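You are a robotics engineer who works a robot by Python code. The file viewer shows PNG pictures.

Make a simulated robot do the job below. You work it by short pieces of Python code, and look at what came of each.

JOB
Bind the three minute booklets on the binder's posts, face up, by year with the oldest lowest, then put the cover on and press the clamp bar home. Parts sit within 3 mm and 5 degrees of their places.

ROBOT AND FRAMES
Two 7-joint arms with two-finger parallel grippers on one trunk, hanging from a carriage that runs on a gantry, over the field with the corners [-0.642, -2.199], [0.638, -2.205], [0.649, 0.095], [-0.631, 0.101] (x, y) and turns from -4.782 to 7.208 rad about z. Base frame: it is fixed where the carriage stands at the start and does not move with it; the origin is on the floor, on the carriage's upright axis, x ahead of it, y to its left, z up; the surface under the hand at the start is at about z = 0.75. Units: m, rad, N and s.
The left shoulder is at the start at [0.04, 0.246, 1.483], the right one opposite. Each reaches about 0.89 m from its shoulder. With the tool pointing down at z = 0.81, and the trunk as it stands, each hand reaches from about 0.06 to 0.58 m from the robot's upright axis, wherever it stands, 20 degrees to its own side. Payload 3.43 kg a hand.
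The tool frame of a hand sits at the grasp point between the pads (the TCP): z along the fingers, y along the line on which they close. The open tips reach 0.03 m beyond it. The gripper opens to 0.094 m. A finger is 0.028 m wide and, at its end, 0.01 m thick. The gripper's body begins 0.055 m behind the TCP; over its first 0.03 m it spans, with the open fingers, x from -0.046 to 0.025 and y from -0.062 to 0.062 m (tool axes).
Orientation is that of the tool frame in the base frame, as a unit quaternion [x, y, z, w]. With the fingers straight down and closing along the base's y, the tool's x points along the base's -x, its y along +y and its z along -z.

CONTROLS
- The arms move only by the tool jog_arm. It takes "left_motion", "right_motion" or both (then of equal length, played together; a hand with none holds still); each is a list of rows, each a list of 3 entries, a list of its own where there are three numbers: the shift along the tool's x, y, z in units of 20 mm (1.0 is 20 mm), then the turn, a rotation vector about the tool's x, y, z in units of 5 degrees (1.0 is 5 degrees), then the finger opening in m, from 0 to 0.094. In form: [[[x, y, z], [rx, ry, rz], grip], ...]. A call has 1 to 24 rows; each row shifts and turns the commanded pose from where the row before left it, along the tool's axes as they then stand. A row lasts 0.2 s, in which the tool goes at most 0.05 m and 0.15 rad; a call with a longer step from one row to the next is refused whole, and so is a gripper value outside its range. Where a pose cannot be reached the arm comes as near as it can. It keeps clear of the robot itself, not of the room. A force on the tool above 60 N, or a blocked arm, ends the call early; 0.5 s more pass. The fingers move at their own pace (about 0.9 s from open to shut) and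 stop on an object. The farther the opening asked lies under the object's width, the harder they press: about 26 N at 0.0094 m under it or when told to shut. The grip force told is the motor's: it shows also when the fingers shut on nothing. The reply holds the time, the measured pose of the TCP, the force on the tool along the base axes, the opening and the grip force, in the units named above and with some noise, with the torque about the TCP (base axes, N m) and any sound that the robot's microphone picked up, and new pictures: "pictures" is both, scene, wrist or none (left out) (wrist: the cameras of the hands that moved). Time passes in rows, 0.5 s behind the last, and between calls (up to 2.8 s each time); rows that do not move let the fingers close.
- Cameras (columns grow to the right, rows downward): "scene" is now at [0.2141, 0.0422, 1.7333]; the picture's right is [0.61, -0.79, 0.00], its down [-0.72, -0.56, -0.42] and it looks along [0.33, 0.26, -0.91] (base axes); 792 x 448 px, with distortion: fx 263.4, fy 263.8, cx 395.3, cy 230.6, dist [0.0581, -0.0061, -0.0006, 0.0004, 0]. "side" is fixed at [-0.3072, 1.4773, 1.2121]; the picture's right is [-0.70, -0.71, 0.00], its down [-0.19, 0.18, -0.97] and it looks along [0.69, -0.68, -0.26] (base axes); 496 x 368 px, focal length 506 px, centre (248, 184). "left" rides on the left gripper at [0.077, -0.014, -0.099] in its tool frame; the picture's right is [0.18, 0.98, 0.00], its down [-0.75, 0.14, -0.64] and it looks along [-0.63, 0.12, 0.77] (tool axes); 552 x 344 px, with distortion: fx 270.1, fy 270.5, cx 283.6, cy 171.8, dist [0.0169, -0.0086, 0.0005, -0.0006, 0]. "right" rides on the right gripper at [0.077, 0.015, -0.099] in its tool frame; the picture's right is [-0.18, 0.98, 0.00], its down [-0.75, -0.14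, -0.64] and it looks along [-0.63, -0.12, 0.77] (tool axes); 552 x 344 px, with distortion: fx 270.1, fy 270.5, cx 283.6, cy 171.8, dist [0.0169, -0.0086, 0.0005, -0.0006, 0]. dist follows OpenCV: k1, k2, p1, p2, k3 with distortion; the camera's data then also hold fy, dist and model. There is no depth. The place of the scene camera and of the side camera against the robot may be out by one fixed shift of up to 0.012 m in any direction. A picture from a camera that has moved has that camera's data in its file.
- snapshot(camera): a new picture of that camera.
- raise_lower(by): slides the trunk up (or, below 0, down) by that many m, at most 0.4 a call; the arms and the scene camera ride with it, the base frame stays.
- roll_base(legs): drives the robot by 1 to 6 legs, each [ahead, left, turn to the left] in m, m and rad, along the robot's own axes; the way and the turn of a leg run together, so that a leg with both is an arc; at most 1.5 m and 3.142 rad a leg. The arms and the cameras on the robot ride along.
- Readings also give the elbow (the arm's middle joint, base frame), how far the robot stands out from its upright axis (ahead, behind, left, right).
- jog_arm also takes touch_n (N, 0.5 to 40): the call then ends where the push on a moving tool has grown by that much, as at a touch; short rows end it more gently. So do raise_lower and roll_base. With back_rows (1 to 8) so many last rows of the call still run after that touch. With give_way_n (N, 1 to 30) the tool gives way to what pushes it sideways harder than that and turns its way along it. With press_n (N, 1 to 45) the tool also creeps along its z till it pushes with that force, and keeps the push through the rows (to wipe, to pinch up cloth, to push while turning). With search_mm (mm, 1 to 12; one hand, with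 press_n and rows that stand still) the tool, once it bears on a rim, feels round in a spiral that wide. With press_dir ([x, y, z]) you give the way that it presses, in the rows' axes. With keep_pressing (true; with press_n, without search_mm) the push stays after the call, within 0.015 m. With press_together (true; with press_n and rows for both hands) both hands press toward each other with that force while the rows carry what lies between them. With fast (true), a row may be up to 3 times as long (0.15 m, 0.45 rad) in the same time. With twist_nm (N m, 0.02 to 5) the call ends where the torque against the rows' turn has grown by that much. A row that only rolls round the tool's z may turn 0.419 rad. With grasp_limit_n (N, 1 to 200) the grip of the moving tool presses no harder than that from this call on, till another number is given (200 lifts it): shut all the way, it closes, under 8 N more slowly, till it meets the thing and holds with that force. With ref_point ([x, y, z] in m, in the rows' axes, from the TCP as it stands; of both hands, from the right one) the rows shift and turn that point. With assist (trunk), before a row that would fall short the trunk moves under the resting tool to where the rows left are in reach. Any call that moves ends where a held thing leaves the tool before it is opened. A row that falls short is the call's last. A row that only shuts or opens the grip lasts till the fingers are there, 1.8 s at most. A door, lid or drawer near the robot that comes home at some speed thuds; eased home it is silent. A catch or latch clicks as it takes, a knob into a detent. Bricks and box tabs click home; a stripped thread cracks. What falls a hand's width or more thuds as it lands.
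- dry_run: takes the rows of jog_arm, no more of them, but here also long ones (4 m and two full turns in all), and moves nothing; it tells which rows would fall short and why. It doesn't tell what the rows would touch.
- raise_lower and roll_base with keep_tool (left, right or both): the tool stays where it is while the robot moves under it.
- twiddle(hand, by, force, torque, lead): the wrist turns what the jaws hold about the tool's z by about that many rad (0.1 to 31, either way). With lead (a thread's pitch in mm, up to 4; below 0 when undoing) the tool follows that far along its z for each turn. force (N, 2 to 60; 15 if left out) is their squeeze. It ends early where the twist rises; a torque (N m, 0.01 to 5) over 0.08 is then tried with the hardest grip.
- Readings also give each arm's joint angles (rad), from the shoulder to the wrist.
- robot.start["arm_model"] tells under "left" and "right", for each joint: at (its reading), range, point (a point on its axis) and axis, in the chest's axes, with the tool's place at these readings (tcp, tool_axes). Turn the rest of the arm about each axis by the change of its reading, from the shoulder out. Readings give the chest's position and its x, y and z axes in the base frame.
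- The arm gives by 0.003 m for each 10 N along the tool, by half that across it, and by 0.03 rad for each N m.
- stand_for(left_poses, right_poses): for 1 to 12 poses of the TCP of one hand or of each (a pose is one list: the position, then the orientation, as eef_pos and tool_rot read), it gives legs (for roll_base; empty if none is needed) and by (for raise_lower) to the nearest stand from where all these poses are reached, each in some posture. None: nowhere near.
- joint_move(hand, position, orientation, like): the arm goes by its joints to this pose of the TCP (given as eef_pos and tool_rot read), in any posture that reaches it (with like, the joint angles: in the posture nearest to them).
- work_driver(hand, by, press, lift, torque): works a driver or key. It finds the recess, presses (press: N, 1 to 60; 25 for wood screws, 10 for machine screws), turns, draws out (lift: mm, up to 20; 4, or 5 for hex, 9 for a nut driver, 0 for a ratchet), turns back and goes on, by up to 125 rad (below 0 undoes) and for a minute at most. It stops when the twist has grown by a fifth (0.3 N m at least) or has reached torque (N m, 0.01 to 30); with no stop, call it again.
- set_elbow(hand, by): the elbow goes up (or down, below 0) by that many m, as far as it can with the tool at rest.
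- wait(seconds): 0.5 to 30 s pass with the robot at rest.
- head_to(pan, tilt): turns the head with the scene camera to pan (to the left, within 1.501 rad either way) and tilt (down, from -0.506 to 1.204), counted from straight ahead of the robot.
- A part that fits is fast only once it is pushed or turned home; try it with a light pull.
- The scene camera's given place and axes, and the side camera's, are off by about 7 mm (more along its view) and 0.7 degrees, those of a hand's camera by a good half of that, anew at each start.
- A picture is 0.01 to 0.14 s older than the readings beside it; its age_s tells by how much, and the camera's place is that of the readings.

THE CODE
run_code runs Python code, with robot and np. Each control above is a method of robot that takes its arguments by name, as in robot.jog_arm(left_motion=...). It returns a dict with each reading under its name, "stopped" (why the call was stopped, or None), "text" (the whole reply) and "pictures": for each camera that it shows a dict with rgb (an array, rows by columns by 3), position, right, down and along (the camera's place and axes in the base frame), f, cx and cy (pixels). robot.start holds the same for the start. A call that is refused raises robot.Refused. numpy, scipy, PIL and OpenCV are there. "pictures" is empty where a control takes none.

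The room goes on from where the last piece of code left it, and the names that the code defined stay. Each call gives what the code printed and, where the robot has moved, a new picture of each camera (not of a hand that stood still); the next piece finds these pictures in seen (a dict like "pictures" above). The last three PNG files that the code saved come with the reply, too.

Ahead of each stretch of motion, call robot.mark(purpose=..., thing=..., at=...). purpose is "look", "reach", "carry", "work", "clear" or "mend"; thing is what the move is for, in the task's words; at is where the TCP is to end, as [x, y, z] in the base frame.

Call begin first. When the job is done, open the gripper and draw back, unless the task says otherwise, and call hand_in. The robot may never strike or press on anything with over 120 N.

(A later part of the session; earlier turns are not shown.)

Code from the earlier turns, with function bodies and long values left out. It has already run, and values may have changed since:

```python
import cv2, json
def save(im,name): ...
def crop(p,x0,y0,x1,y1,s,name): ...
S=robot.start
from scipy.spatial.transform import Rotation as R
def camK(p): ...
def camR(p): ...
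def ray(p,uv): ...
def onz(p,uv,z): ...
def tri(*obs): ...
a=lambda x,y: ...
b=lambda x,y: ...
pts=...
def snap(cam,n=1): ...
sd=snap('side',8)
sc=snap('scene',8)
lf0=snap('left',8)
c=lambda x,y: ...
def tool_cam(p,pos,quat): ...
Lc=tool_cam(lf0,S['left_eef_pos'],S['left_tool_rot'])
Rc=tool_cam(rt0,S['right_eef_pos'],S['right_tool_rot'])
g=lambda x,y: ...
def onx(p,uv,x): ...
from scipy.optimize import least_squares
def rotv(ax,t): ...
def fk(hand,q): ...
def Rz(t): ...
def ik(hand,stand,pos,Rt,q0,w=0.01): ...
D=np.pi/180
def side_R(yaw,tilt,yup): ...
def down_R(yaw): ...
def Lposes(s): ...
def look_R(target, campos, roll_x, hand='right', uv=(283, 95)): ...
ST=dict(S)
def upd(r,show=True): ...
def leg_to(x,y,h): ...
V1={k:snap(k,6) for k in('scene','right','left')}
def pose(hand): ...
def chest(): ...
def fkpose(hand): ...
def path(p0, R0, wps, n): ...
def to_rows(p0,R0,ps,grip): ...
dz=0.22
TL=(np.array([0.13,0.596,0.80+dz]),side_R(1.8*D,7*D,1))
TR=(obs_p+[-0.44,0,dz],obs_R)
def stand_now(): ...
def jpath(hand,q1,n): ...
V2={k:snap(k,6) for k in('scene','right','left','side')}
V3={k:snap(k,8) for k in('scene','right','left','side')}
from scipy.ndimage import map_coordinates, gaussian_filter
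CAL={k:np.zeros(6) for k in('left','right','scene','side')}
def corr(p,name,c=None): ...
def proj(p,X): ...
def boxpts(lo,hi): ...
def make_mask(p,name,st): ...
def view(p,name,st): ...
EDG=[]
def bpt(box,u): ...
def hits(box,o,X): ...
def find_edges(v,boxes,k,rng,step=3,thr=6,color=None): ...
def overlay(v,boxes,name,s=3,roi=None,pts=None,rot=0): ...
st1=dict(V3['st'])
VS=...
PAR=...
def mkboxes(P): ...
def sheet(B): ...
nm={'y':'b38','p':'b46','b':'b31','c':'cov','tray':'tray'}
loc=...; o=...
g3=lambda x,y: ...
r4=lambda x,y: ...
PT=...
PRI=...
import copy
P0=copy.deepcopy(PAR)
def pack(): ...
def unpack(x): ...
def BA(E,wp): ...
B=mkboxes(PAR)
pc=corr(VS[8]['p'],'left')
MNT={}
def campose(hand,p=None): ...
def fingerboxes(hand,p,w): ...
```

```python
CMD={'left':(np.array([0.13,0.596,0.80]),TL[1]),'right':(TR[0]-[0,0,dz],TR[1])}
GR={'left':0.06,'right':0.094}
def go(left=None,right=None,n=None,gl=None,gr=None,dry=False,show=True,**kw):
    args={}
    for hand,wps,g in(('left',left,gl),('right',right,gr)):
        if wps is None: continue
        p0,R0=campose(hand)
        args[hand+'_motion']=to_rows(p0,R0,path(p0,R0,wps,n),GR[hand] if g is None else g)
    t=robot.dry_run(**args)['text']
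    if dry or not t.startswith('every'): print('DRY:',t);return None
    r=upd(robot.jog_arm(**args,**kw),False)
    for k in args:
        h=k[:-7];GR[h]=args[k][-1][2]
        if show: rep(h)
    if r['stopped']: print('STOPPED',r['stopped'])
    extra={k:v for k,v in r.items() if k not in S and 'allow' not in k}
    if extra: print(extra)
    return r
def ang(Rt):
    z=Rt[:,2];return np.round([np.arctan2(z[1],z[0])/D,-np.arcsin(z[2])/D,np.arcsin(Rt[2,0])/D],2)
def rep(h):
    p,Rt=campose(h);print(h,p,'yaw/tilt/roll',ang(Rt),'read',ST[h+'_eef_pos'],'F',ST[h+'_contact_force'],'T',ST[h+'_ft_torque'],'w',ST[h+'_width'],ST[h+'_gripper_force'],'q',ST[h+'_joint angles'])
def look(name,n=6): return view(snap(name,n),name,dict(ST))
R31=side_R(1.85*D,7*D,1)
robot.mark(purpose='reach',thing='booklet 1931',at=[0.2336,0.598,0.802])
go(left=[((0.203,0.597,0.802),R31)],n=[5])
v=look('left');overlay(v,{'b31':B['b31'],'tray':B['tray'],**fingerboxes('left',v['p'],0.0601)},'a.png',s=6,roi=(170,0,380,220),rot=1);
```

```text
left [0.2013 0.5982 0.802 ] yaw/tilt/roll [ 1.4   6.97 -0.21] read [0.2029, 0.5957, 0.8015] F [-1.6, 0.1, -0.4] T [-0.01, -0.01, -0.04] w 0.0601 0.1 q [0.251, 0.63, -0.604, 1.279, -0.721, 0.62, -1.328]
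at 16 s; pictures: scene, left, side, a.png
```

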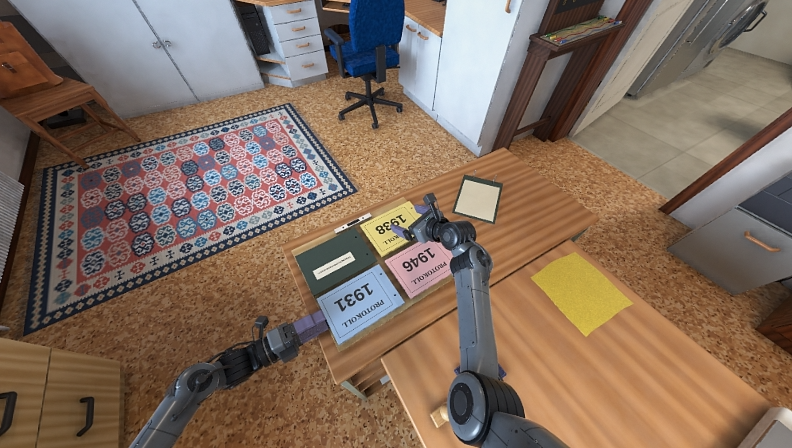

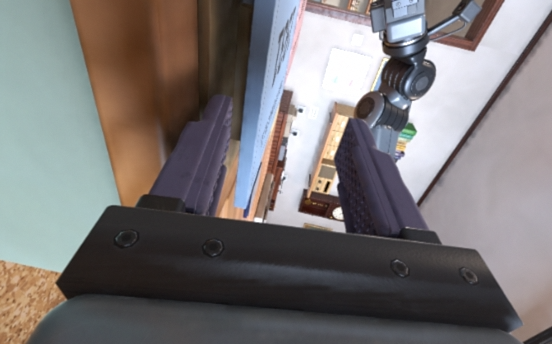

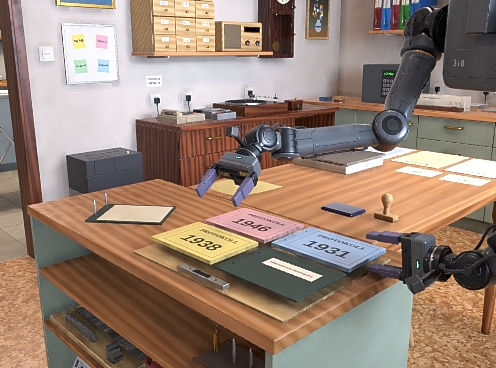

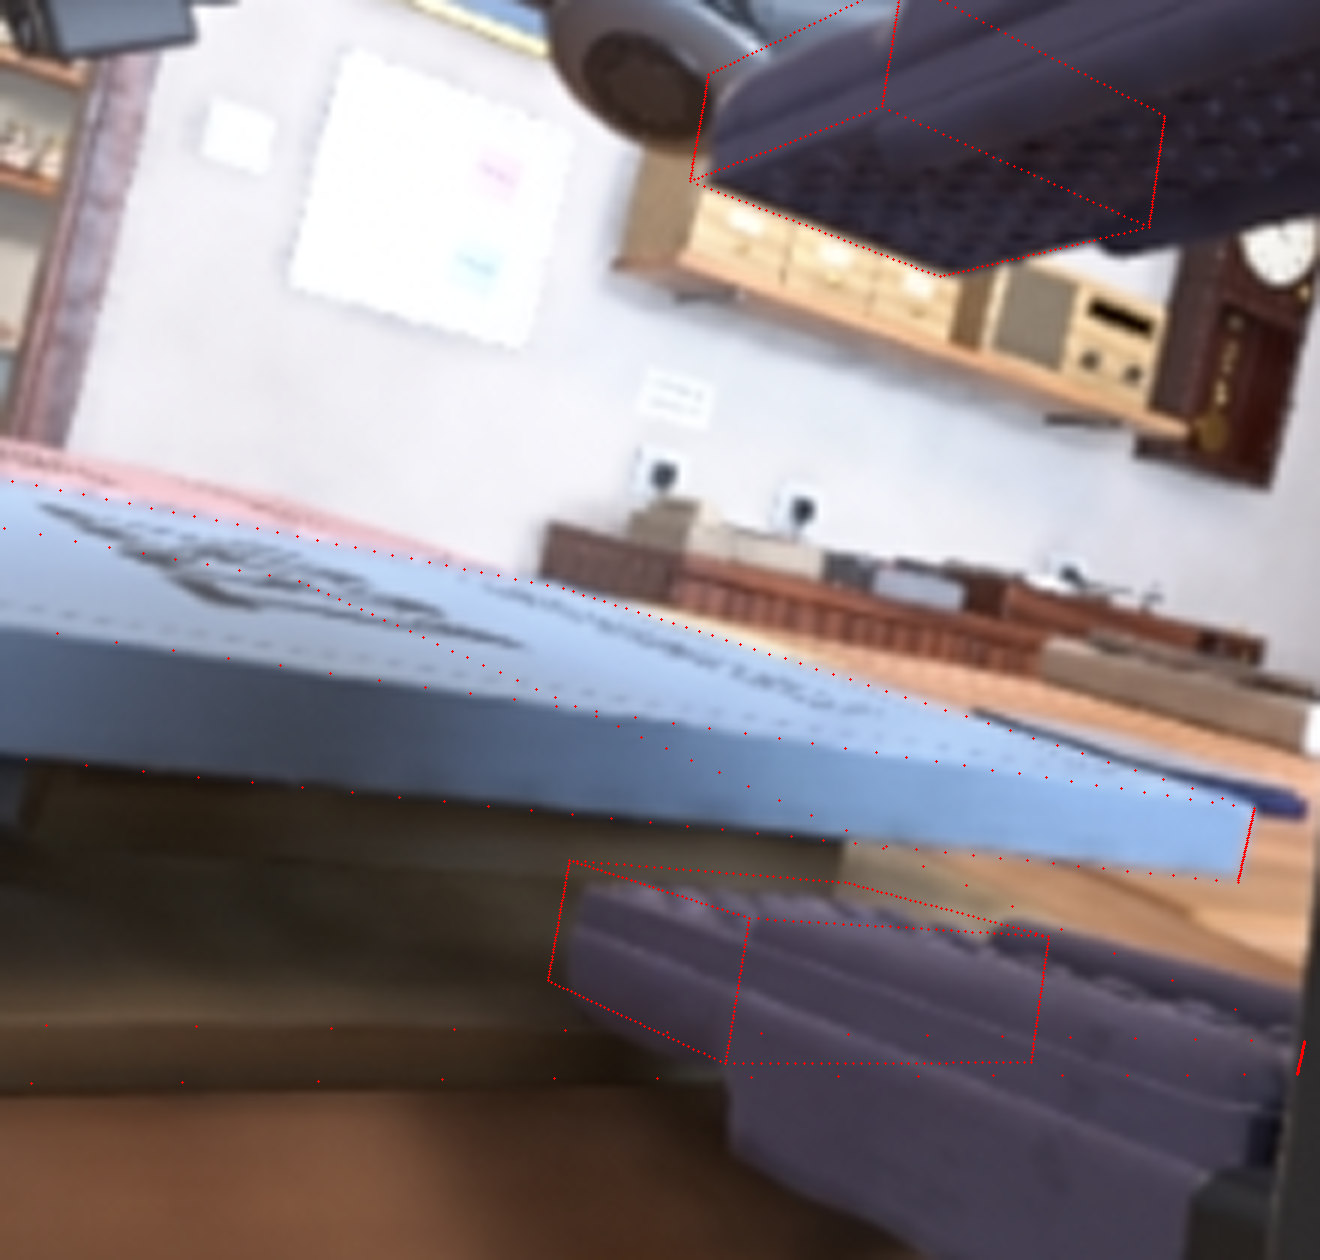

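```python
VS.append(v)
go(left=[((0.2336,0.598,0.8022),R31)],n=[4],touch_n=4)
v=look('left');overlay(v,{'b31':B['b31'],'tray':B['tray']},'a.png',s=5,roi=(150,0,380,240),rot=1);
if not ST['stopped']:
    r=upd(robot.jog_arm(left_motion=[[[0,0,0],[0,0,0],0.0]]*3),False);GR['left']=0;rep('left')
    v=look('left');overlay(v,{},'b.png',s=5,roi=(150,0,380,240),rot=1);
```

```text
left [0.2343 0.5969 0.8009] yaw/tilt/roll [1.9  7.19 0.32] read [0.2339, 0.5945, 0.8005] F [-1.1, 0.4, -0.5] T [-0.02, 0.02, -0.01] w 0.0601 0.1 q [0.274, 0.574, -0.625, 1.272, -0.693, 0.564, -1.328]
left [0.2338 0.5968 0.8009] yaw/tilt/roll [1.85 7.5  0.26] read [0.2337, 0.5943, 0.8009] F [0.1, -0.5, -0.2] T [-0.03, 0.23, 0.02] w 0.0085 26.1 q [0.274, 0.578, -0.625, 1.279, -0.693, 0.553, -1.323]
at 20 s; pictures: scene, left, side, a.png, b.png
```

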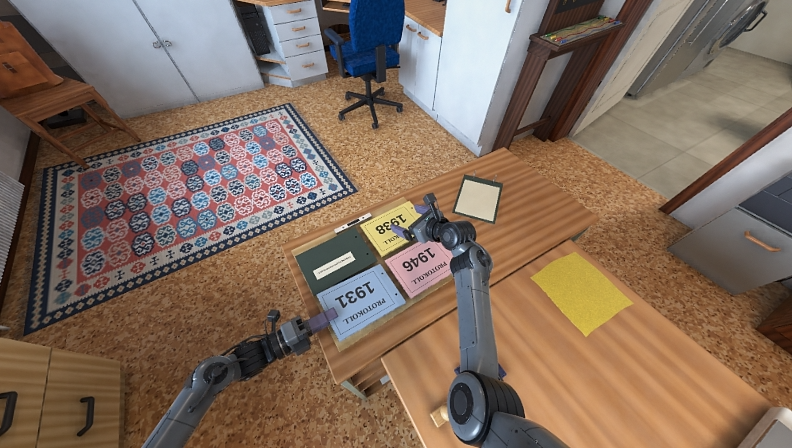

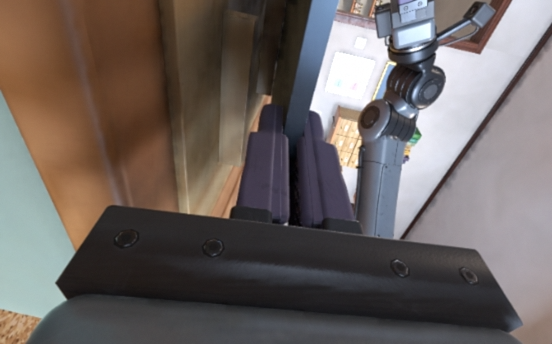

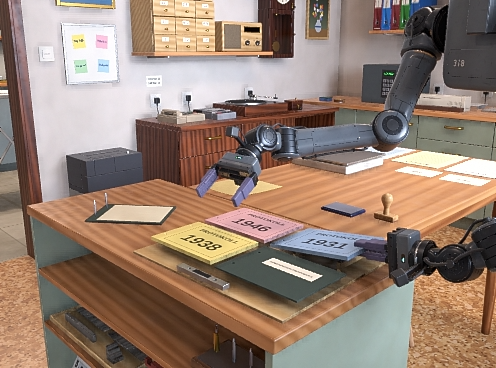

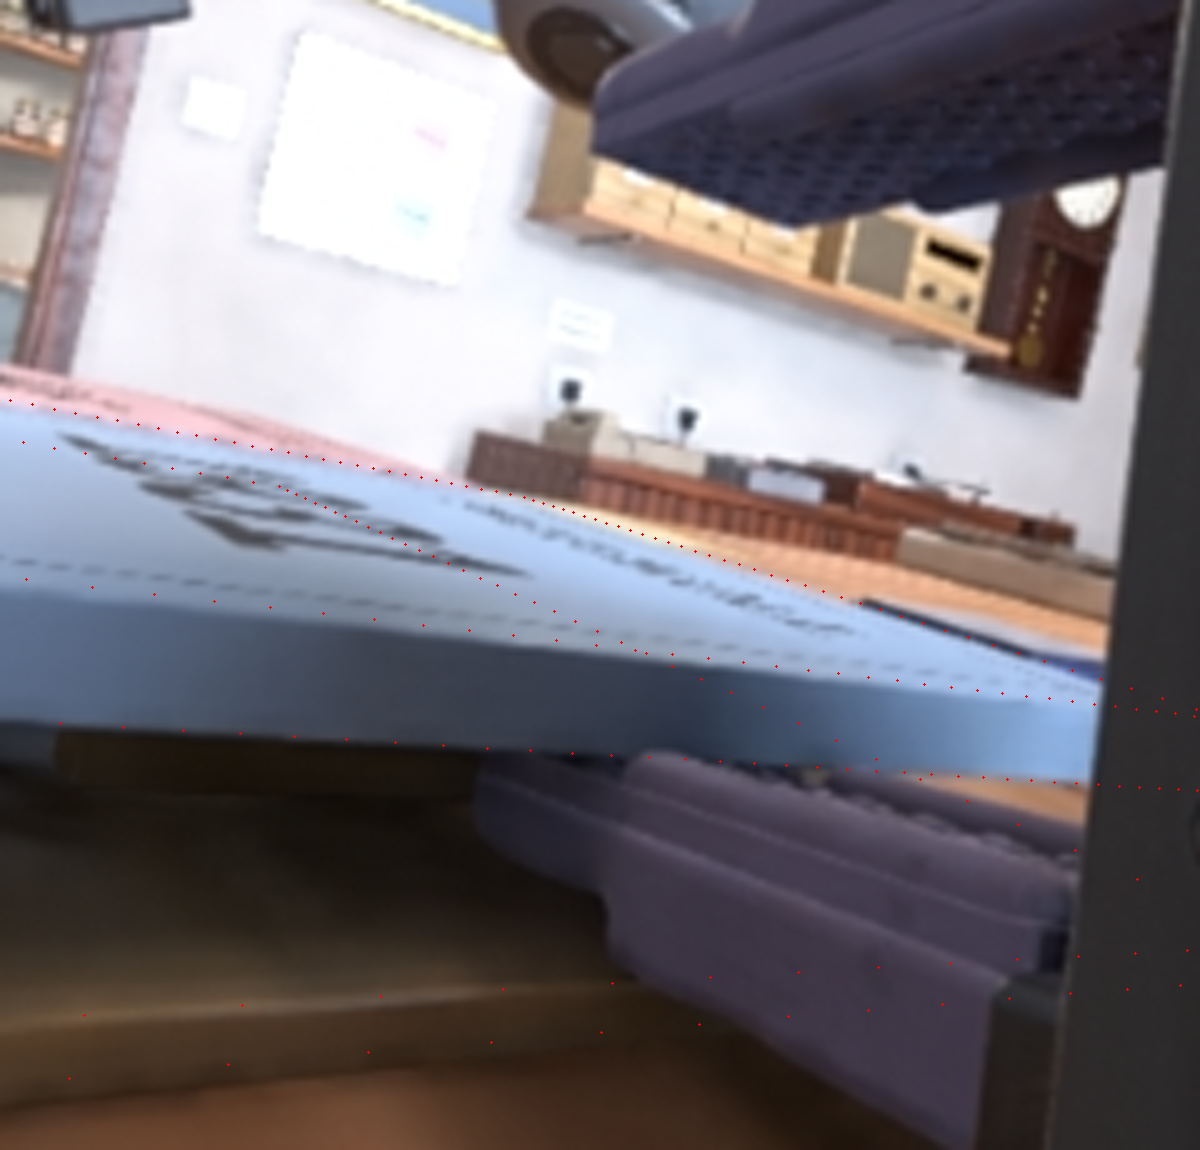

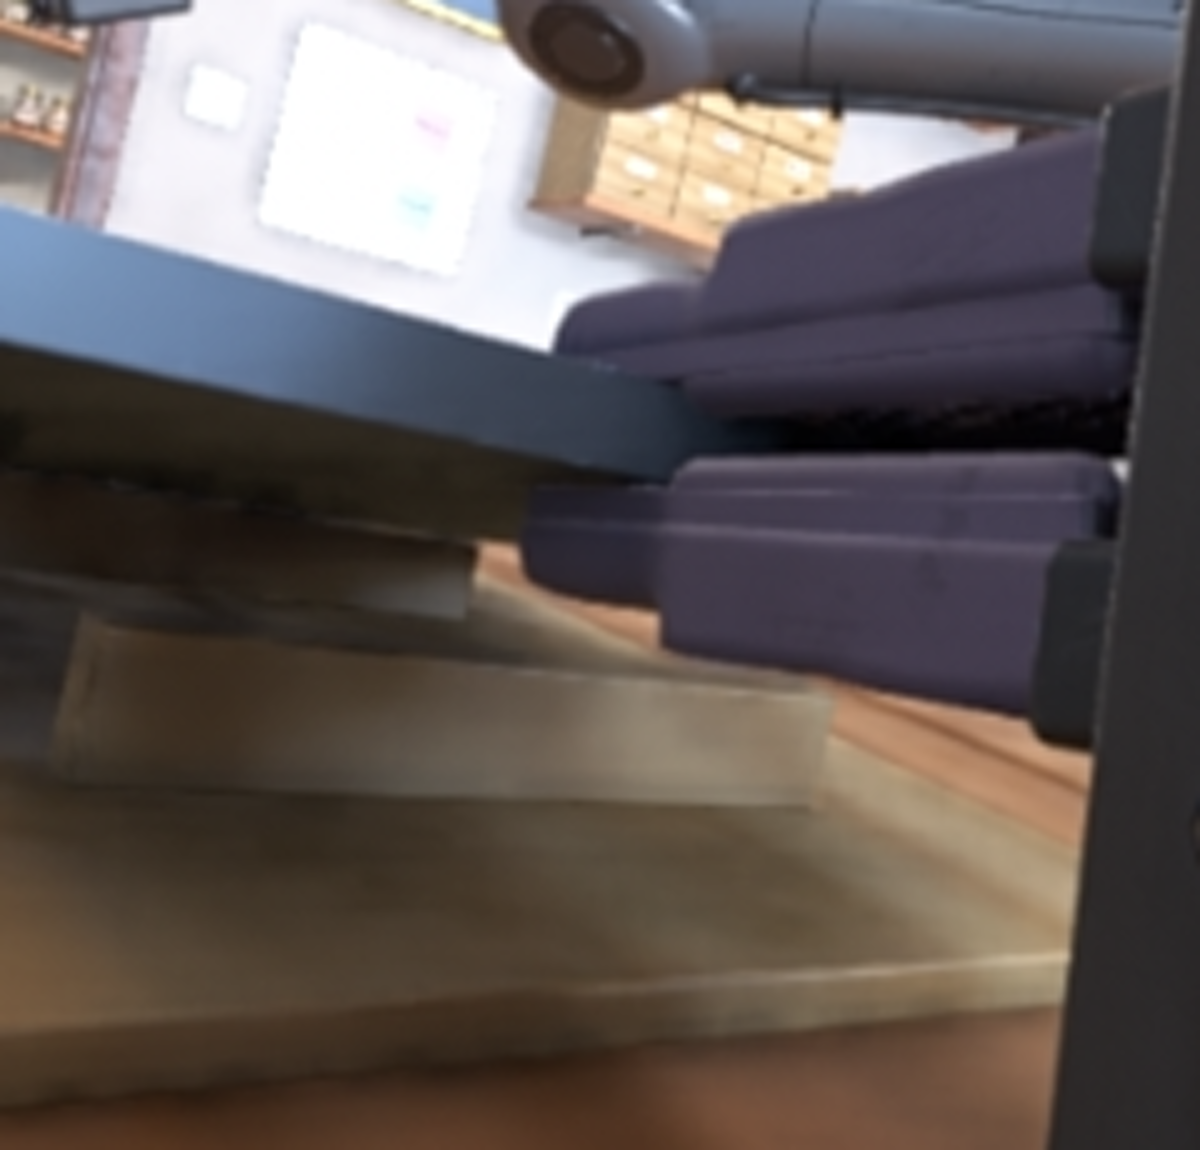

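```python
vgrip31=v
robot.mark(purpose='carry',thing='booklet 1931',at=[0.845,0.686,0.80])
go(left=[((0.2338,0.597,0.825),R31),((0.25,0.605,0.865),side_R(5*D,8*D,1))],n=[2,3])
V4={k:look(k) for k in('left','right','scene','side')}
r=upd(robot.roll_base(legs=[leg_to(0.62,0.085,ST['robot x, y, heading'][2])]))
V5={k:look(k) for k in('left','right','scene','side')}
overlay(V5['right'],{'bind':B['bind']},'a.png',s=3,roi=(0,0,552,280))
overlay(V5['left'],{'bind':B['bind']},'b.png',s=3,roi=(0,0,420,240),rot=1);
```

```text
left [0.2488 0.6052 0.8647] yaw/tilt/roll [5.29 7.59 0.09] read [0.2485, 0.6033, 0.8644] F [0.0, -0.2, -1.8] T [-0.05, 0.2, -0.01] w 0.0085 26.2 q [0.216, 0.602, -0.518, 1.515, -0.651, 0.379, -1.171]
time_s: 24.6
left_eef_pos: [0.6844, 0.6007, 0.8631]
left_tool_rot: [0.508, 0.555, 0.487, 0.444]
left_contact_force: [0.1, 0.0, -1.4]
left_ft_torque: [-0.03, 0.22, 0.01]
left_width: 0.0085
left_gripper_force: 26.0
left_joint angles: [0.216, 0.602, -0.518, 1.515, -0.653, 0.382, -1.171]
left_elbow: [0.2603, 0.3496, 0.9875]
right_eef_pos: [1.0084, 0.7043, 0.887]
right_tool_rot: [0.53, 0.689, 0.33, -0.369]
right_contact_force: [-0.1, 0.0, 0.0]
right_ft_torque: [0.02, -0.02, 0.0]
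right_width: 0.0941
right_gripper_force: 0.0
right_joint angles: [0.51, -0.199, 0.417, 1.192, -0.62, -0.801, 2.747]
right_elbow: [0.8761, 0.2322, 0.9862]
trunk travel left (down, up): [-0.416, 0.365]
robot x, y, heading: [0.6219, 0.0839, 1.228]
stands out: [0.774, 0.094, 0.508, 0.322]
chest position: [0.6169, 0.0834, 1.2636]
chest axes: [[0.3358, 0.942, -0.0004], [-0.9419, 0.3358, 0.0009], [0.0009, 0.0001, 1.0]]
head pan, tilt: [-0.199, 0.949]
at 25 s; pictures: scene, right, left, side, a.png, b.png
```

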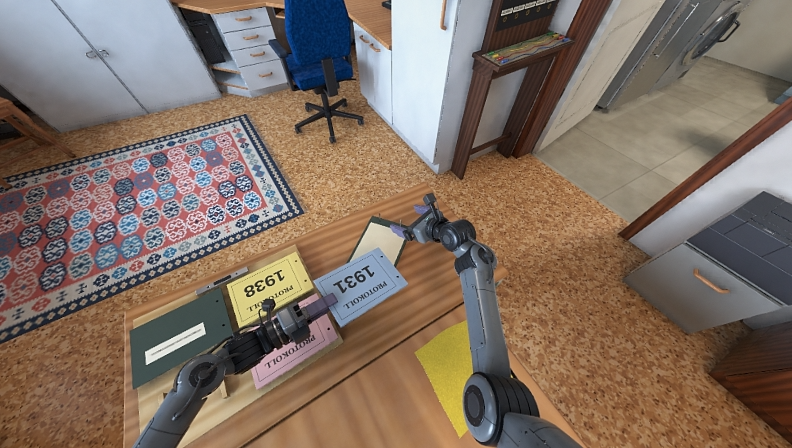

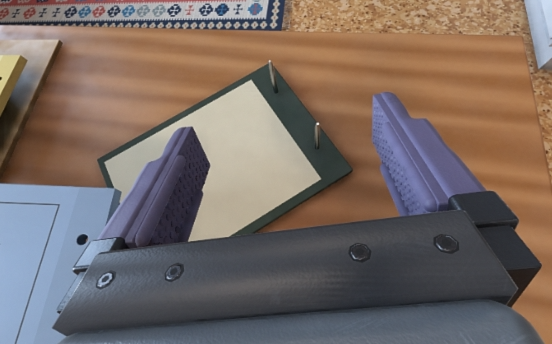

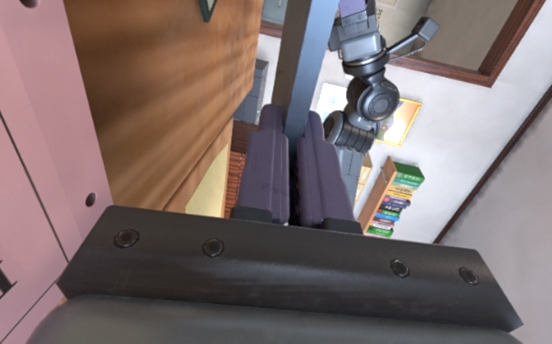

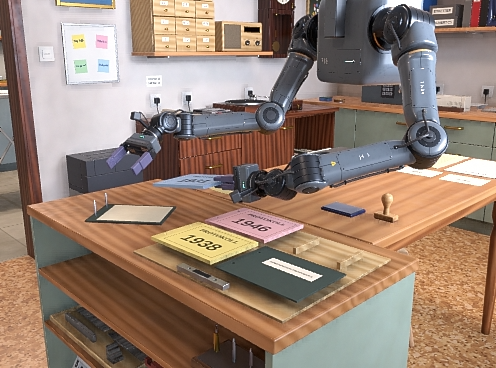

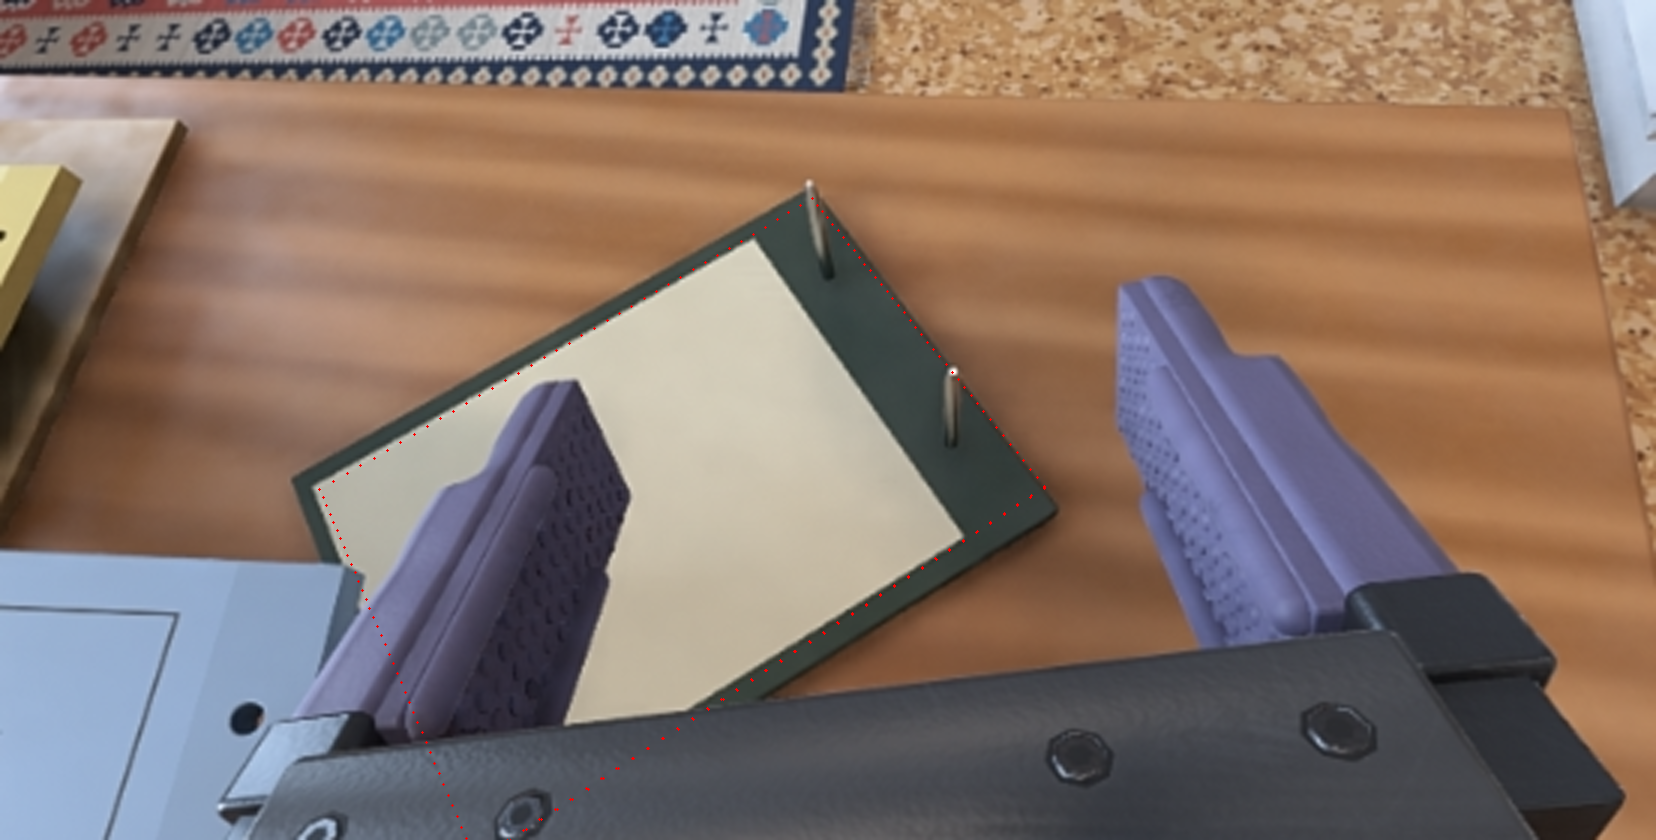

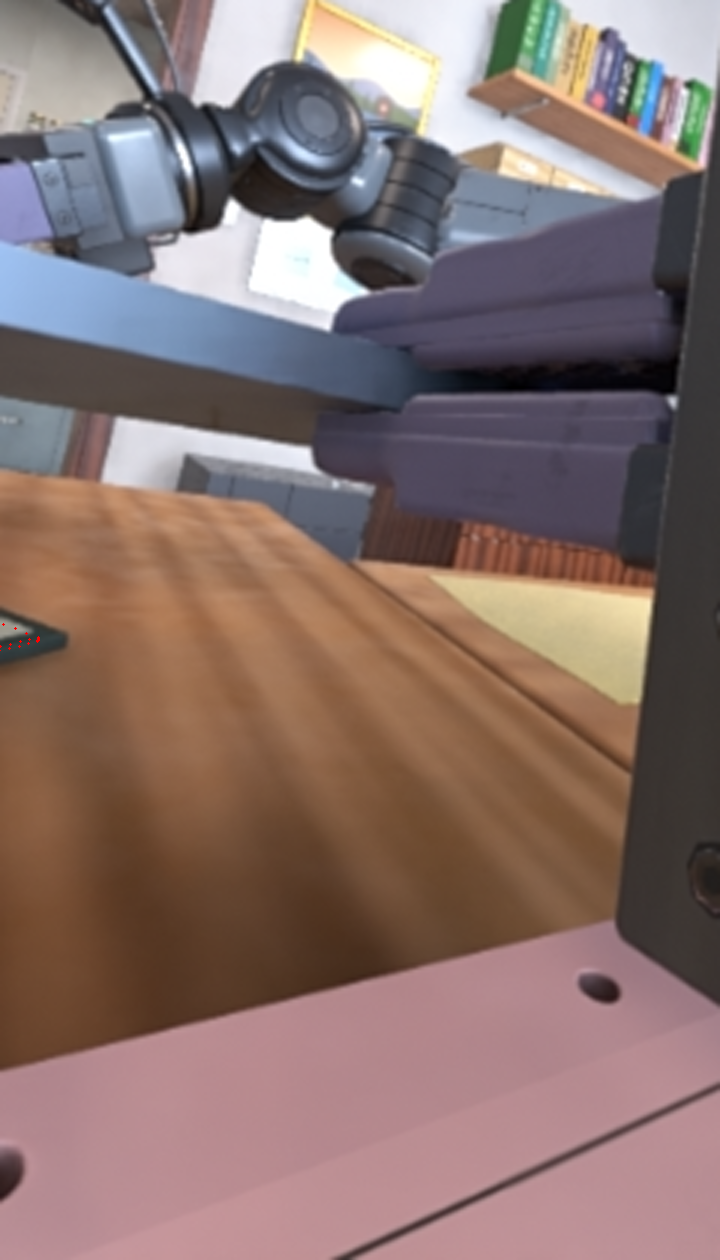

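```python
V5['right']=look('right',16)
VS+= [V5['right']];iR5=len(VS)-1
PT+=[(iR5,'bind',(-1,1,1),g3(292,479)),(iR5,'bind',(1,-1,1),g3(1058,506)),(iR5,'bind',(1,1,1),g3(813,186))]
PAR['cov']=np.array([0.3327,0.7713,0.0333]);PAR['cdim']=np.array([.216,.154,.003]);PAR['bindim']=np.array([.216,.154,.004]);PAR['bind']=np.array([0.923,0.751,0.685])
PRI['cdim']=[.002,.0003,.001]
print(BA([],1))
for rng in(2.5,1.5):
    B=mkboxes(PAR);E=[(i,k,find_edges(v,B,k,rng)) for i,v in enumerate(VS) for k in B if not(k=='bind' and v['name'] in('scene','side')) and not(i==iR5 and k=='b31')];E=[e for e in E if len(e[2][0])]
    print(BA(E,0.7))
for k in PAR: print(k,PAR[k])
print(CAL);B=mkboxes(PAR)
overlay(V5['right'],{'bind':B['bind']},'a.png',s=10,roi=(245,50,365,180))
overlay(V5['right'],{},'b.png',s=10,roi=(40,175,130,260))
overlay(V5['side'],{},'c.png',s=8,roi=(250,220,400,300));
```

```text
(np.float64(0.14521422220405622), 177)
(np.float64(0.2863053244725806), 3232)
(np.float64(0.24280408793930908), 3222)
b31 [0.3378 0.6009 0.0366]
b38 [0.5644 0.7767 0.032 ]
b46 [0.5691 0.6092 0.0309]
cov [0.3322 0.7689 0.0341]
tray [0.4502 0.7077 0.0323]
bar [0.4439 0.8806 0.036 ]
bind [0.9222 0.7501 0.6774]
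bdim [0.2099 0.1471]
t [0.0094 0.0082 0.0093]
cdim [0.2162 0.1561 0.0034]
tdim [0.4556 0.3731]
bardim [0.1448 0.0174 0.0084]
z [0.7491 0.7534 0.7704]
bindim [0.2167 0.1569 0.0058]
{'left': array([-0.0041,  0.0024, -0.0004,  0.0054,  0.0026, -0.0014]), 'right': array([ 0.0009, -0.0022,  0.0021,  0.0027, -0.0051, -0.0009]), 'scene': array([ 0.0026,  0.0063,  0.0044, -0.0012,  0.001 , -0.0003]), 'side': array([-0.0101,  0.0093,  0.0012,  0.0089,  0.0013, -0.0039])}
at 25 s; pictures: a.png, b.png, c.png
```

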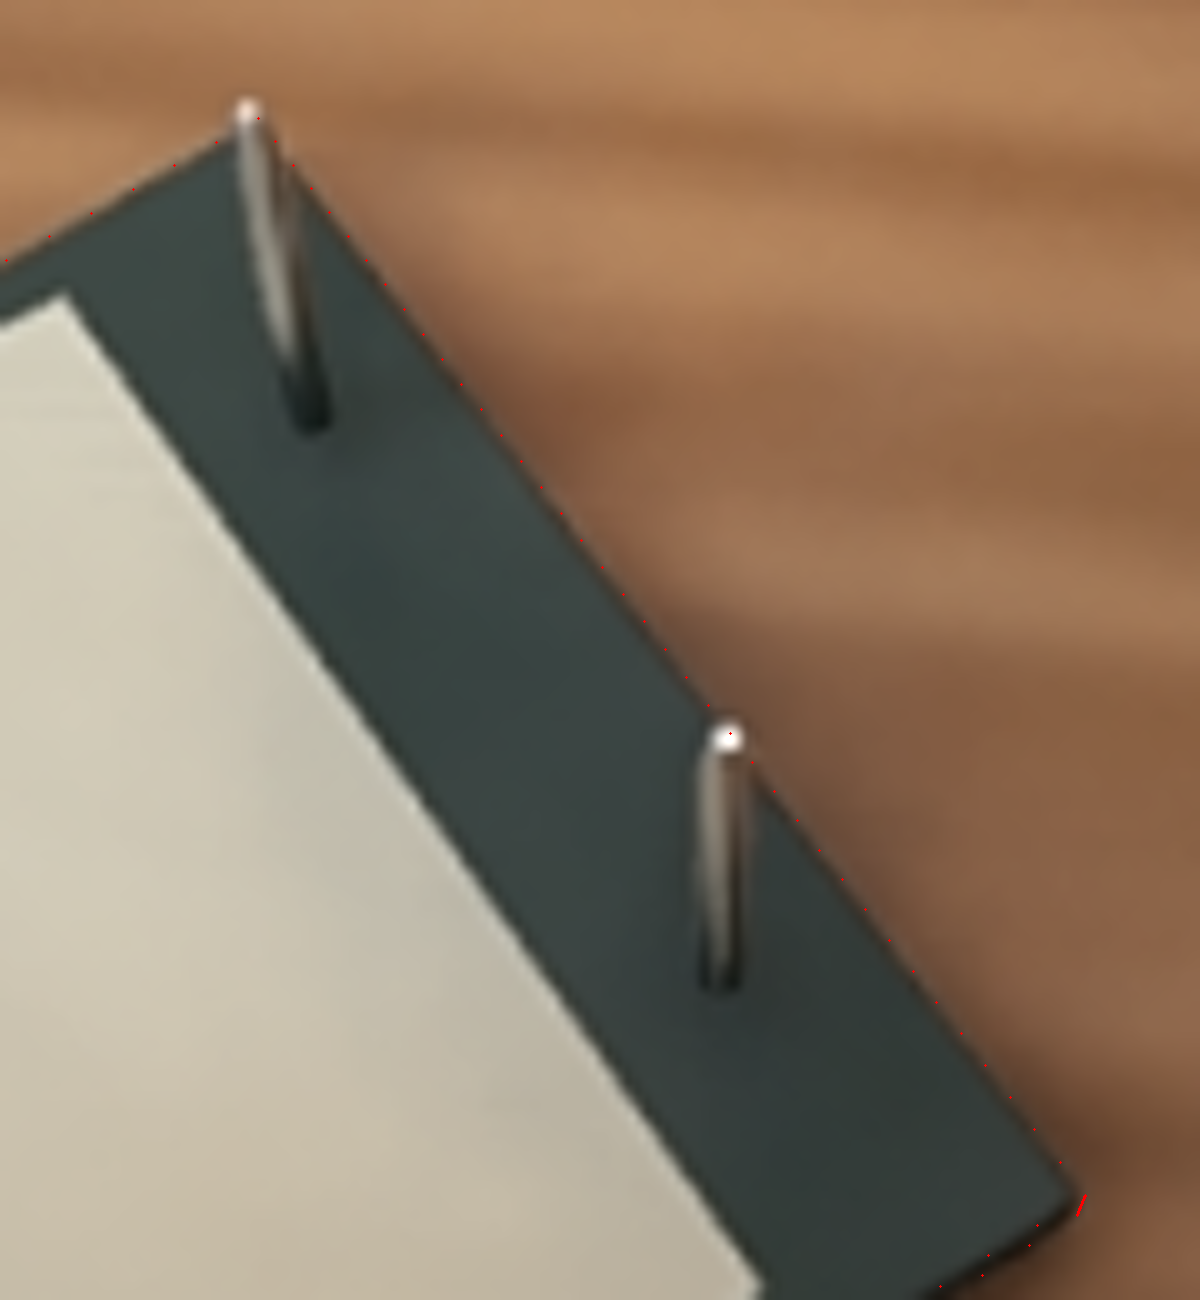

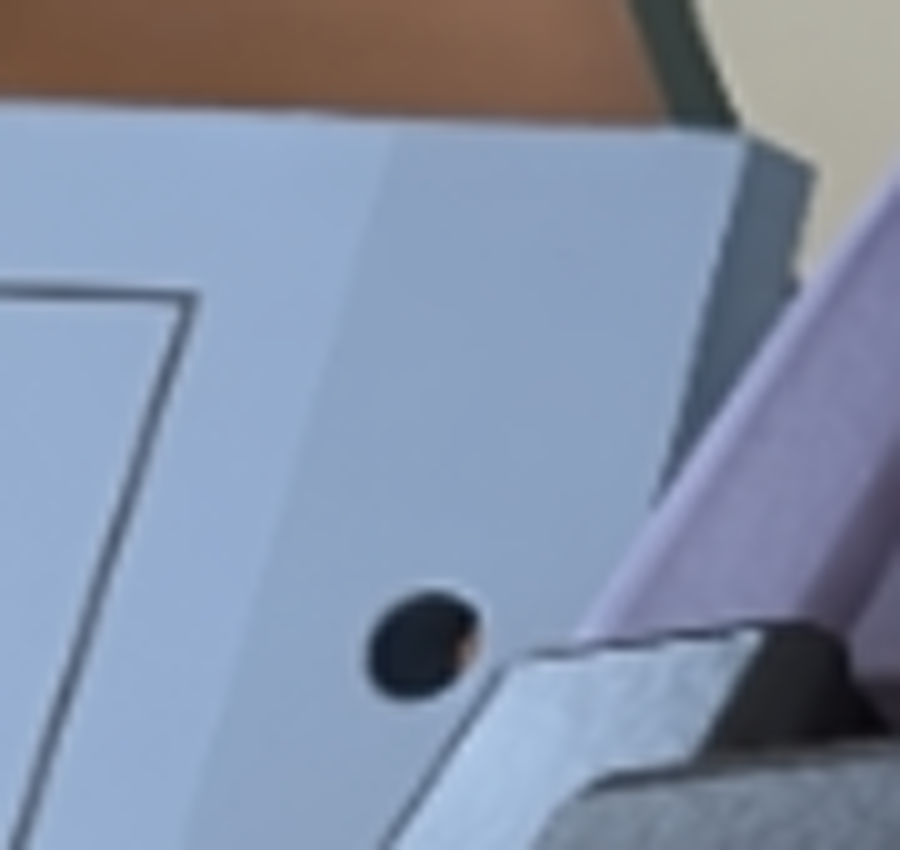

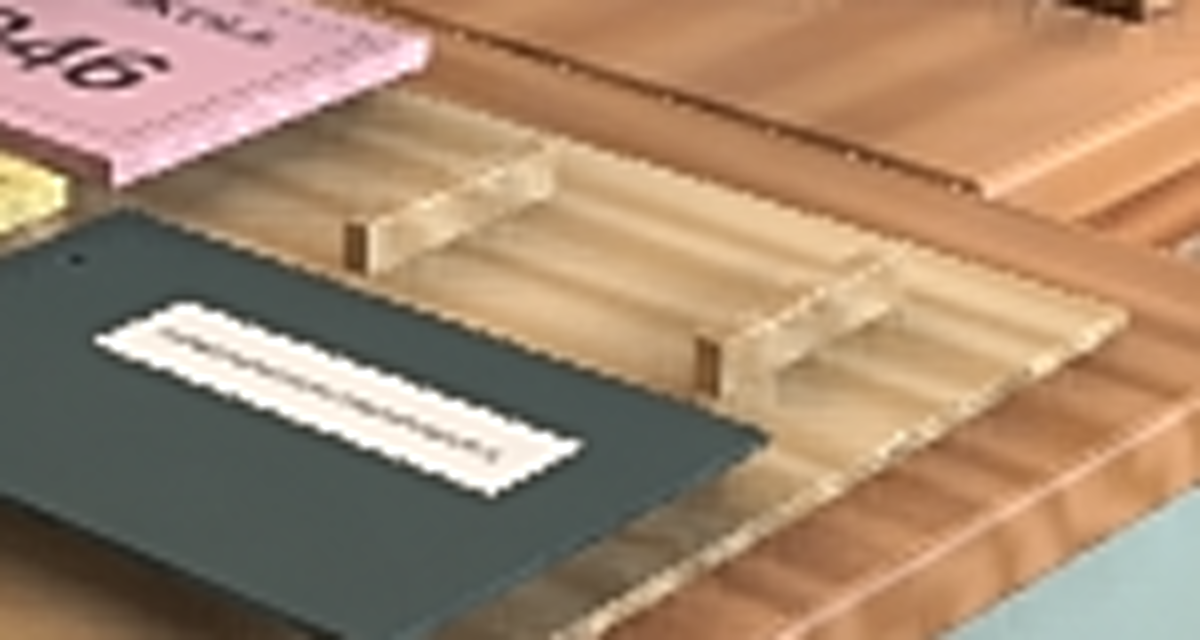

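```python
pc=corr(V5['right']['p'],'right');zb=B['bind'][0][2]
h10=lambda x,y,x0,y0:(x0+(x+.5)/10-.5,y0+(y+.5)/10-.5)
loc=lambda box,X:(np.array(X)-box[0])@box[1]
for bs,tp,wl,wr in [((311,419),(247,107),(290,423),(332,415)),((719,980),(728,733),(698,979),(741,981))]:
    X=onz(pc,h10(*bs,245,50),zb);o,d=ray(pc,h10(*tp,245,50));t=((X-o)[:2]@d[:2])/(d[:2]@d[:2]);print(X,loc(B['bind'],X),'top',o+t*d,'dia',np.linalg.norm(onz(pc,h10(*wl,245,50),zb)-onz(pc,h10(*wr,245,50),zb)))
pL,RL=campose('left');print(pL,ang(RL))
TB=np.array([[0,1,0],[0,0,1],[1,0,0.]]) # box axes in tool axes (columns): x_b=z_t, y_b=x_t, z_b=y_t
def onplane(pc,uv,box):
    o,d=ray(pc,uv);n=box[1][:,2];return o+d*((box[0]-o)@n)/(d@n)
hb=(pL+RL@[0,0.0047,0.003+0.105],RL@TB,(.21,.148,.0094))
for k,uv in {'corner':(748,134),'hole':(424,645),'l':(366,655),'r':(482,636),'t':(434,590),'b':(414,701),'frame':(192,296),'strip':(395,122)}.items(): print(k,loc(hb,onplane(pc,h10(*uv,40,175),hb)))
ps=corr(V5['side']['p'],'side');h8=lambda x,y:(250+(x+.5)/8-.5,220+(y+.5)/8-.5)
for uv in[(345,222),(367,228),(697,338),(720,345),(560,150),(905,255)]: print(onz(ps,h8(*uv),0.7704),loc(B['b31'],onz(ps,h8(*uv),0.7704)))
pl5=corr(V5['left']['p'],'left')
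im=V5['left']['p']['rgb'].astype(float)[185:215,75:105,0];m=im<(im.max()+im.min())/2+8
ys,xs=np.nonzero(m[3:-3,5:-5]);X=np.array([onz(pl5,(x+80,y+188),B['b46'][0][2]) for x,y in zip(xs,ys)]);print(loc(B['b46'],X.mean(0)),4*X.std(0))
crop(V5['left']['p'],70,180,110,220,16,'a.png');crop(sd,85,185,125,225,16,'b.png')
```

```text
[0.9693 0.8393 0.7549] [0.0925 0.0399 0.    ] top [0.9694 0.8393 0.8021] dia 0.004670157461448503
[1.0194 0.7763 0.7549] [ 0.0921 -0.0405  0.    ] top [1.0195 0.7763 0.8038] dia 0.004248605374231878
[0.6839 0.603  0.8652] [5.26 7.49 0.09]
corner [0.1094 0.0742 0.    ]
hole [0.0978 0.041  0.    ]
l [0.0945 0.0403 0.    ]
r [0.1011 0.0417 0.    ]
t [ 0.0975  0.0443 -0.    ]
b [0.0981 0.0377 0.    ]
frame [0.0773 0.062  0.    ]
strip [ 0.0867  0.074  -0.    ]
[0.3981 0.6525 0.7704] [ 0.0621  0.0493 -0.0094]
[0.3908 0.6514 0.7704] [ 0.0548  0.0486 -0.0094]
[0.279  0.6478 0.7704] [-0.0571  0.049  -0.0094]
[0.272  0.6472 0.7704] [-0.0641  0.0487 -0.0094]
[0.3911 0.5619 0.7704] [ 0.0518 -0.0409 -0.0094]
[0.2729 0.558  0.7704] [-0.0665 -0.0405 -0.0094]
[ 0.0917 -0.0401 -0.    ] [0.0061 0.0067 0.    ]
at 25 s; pictures: a.png, b.png
```

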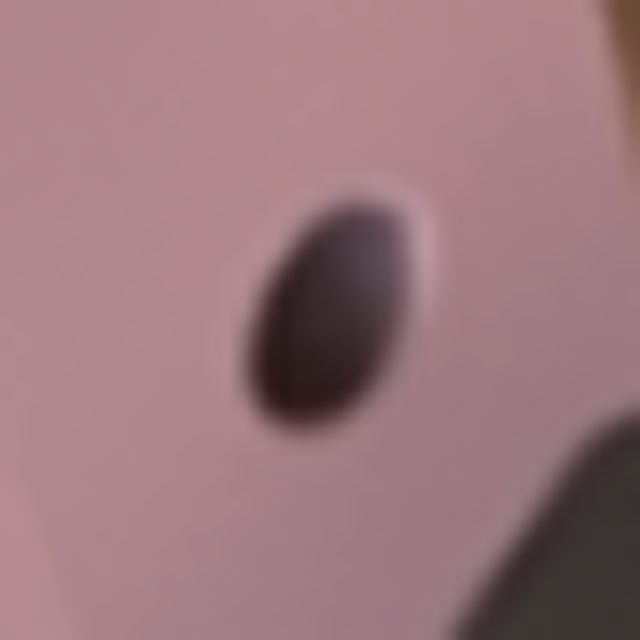

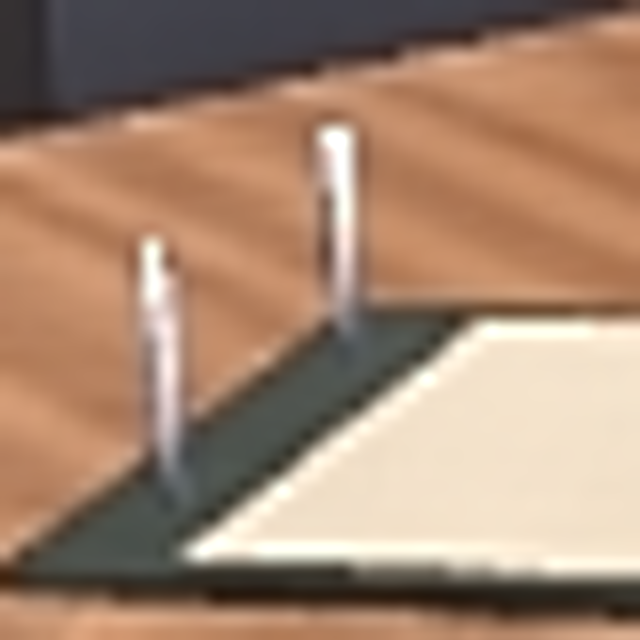

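```python
def cyl(c,ax,r,hl,n=40,m=2):
    ax=ax/np.linalg.norm(ax);u=np.cross(ax,[0.3,0.5,0.8]);u/=np.linalg.norm(u);w=np.cross(ax,u);t=np.linspace(0,2*np.pi,n,endpoint=False)
    return np.vstack([c+s*ax+r*(np.outer(np.cos(t),u)+np.outer(np.sin(t),w)) for s in np.linspace(-hl,hl,m)])
def armpts(hand,q,st=None,m=2):
    st=st or ST;Rb=np.array(st['chest axes']).T;c0=np.array(st['chest position']);t,Rm,P,A=fk(hand,q);P=P@Rb.T+c0;A=A@Rb.T;t=Rb@t+c0;Rm=Rb@Rm
    return {'j7':cyl(t-0.135*Rm[:,2],Rm[:,2],.036,.018,m=m),'j6':cyl(P[5],A[5],.036,.036,m=m),'j5':cyl(P[4],A[4],.036,.044,m=m),'fore':cyl((P[3]+P[4])/2,P[4]-P[3],.036,.11,m=m),
     'body':t+np.array([[x,y,z] for x in np.linspace(-.046,.028,5) for y in(-.046,.046) for z in np.linspace(-.055,-.115,5)])@Rm.T}
Vl=V5['left'];PP=np.vstack(list(armpts('right',Vl['st']['right_joint angles'],Vl['st']).values()));PL=np.vstack(list(armpts('left',Vl['st']['left_joint angles'],Vl['st']).values()))
overlay(Vl,{},'a.png',s=7,roi=(300,0,440,180),pts=PP,rot=1)
overlay(V5['side'],{},'b.png',s=7,roi=(120,100,350,215),pts=np.vstack([PP,PL]));
```

```text
at 25 s; pictures: a.png, b.png
```

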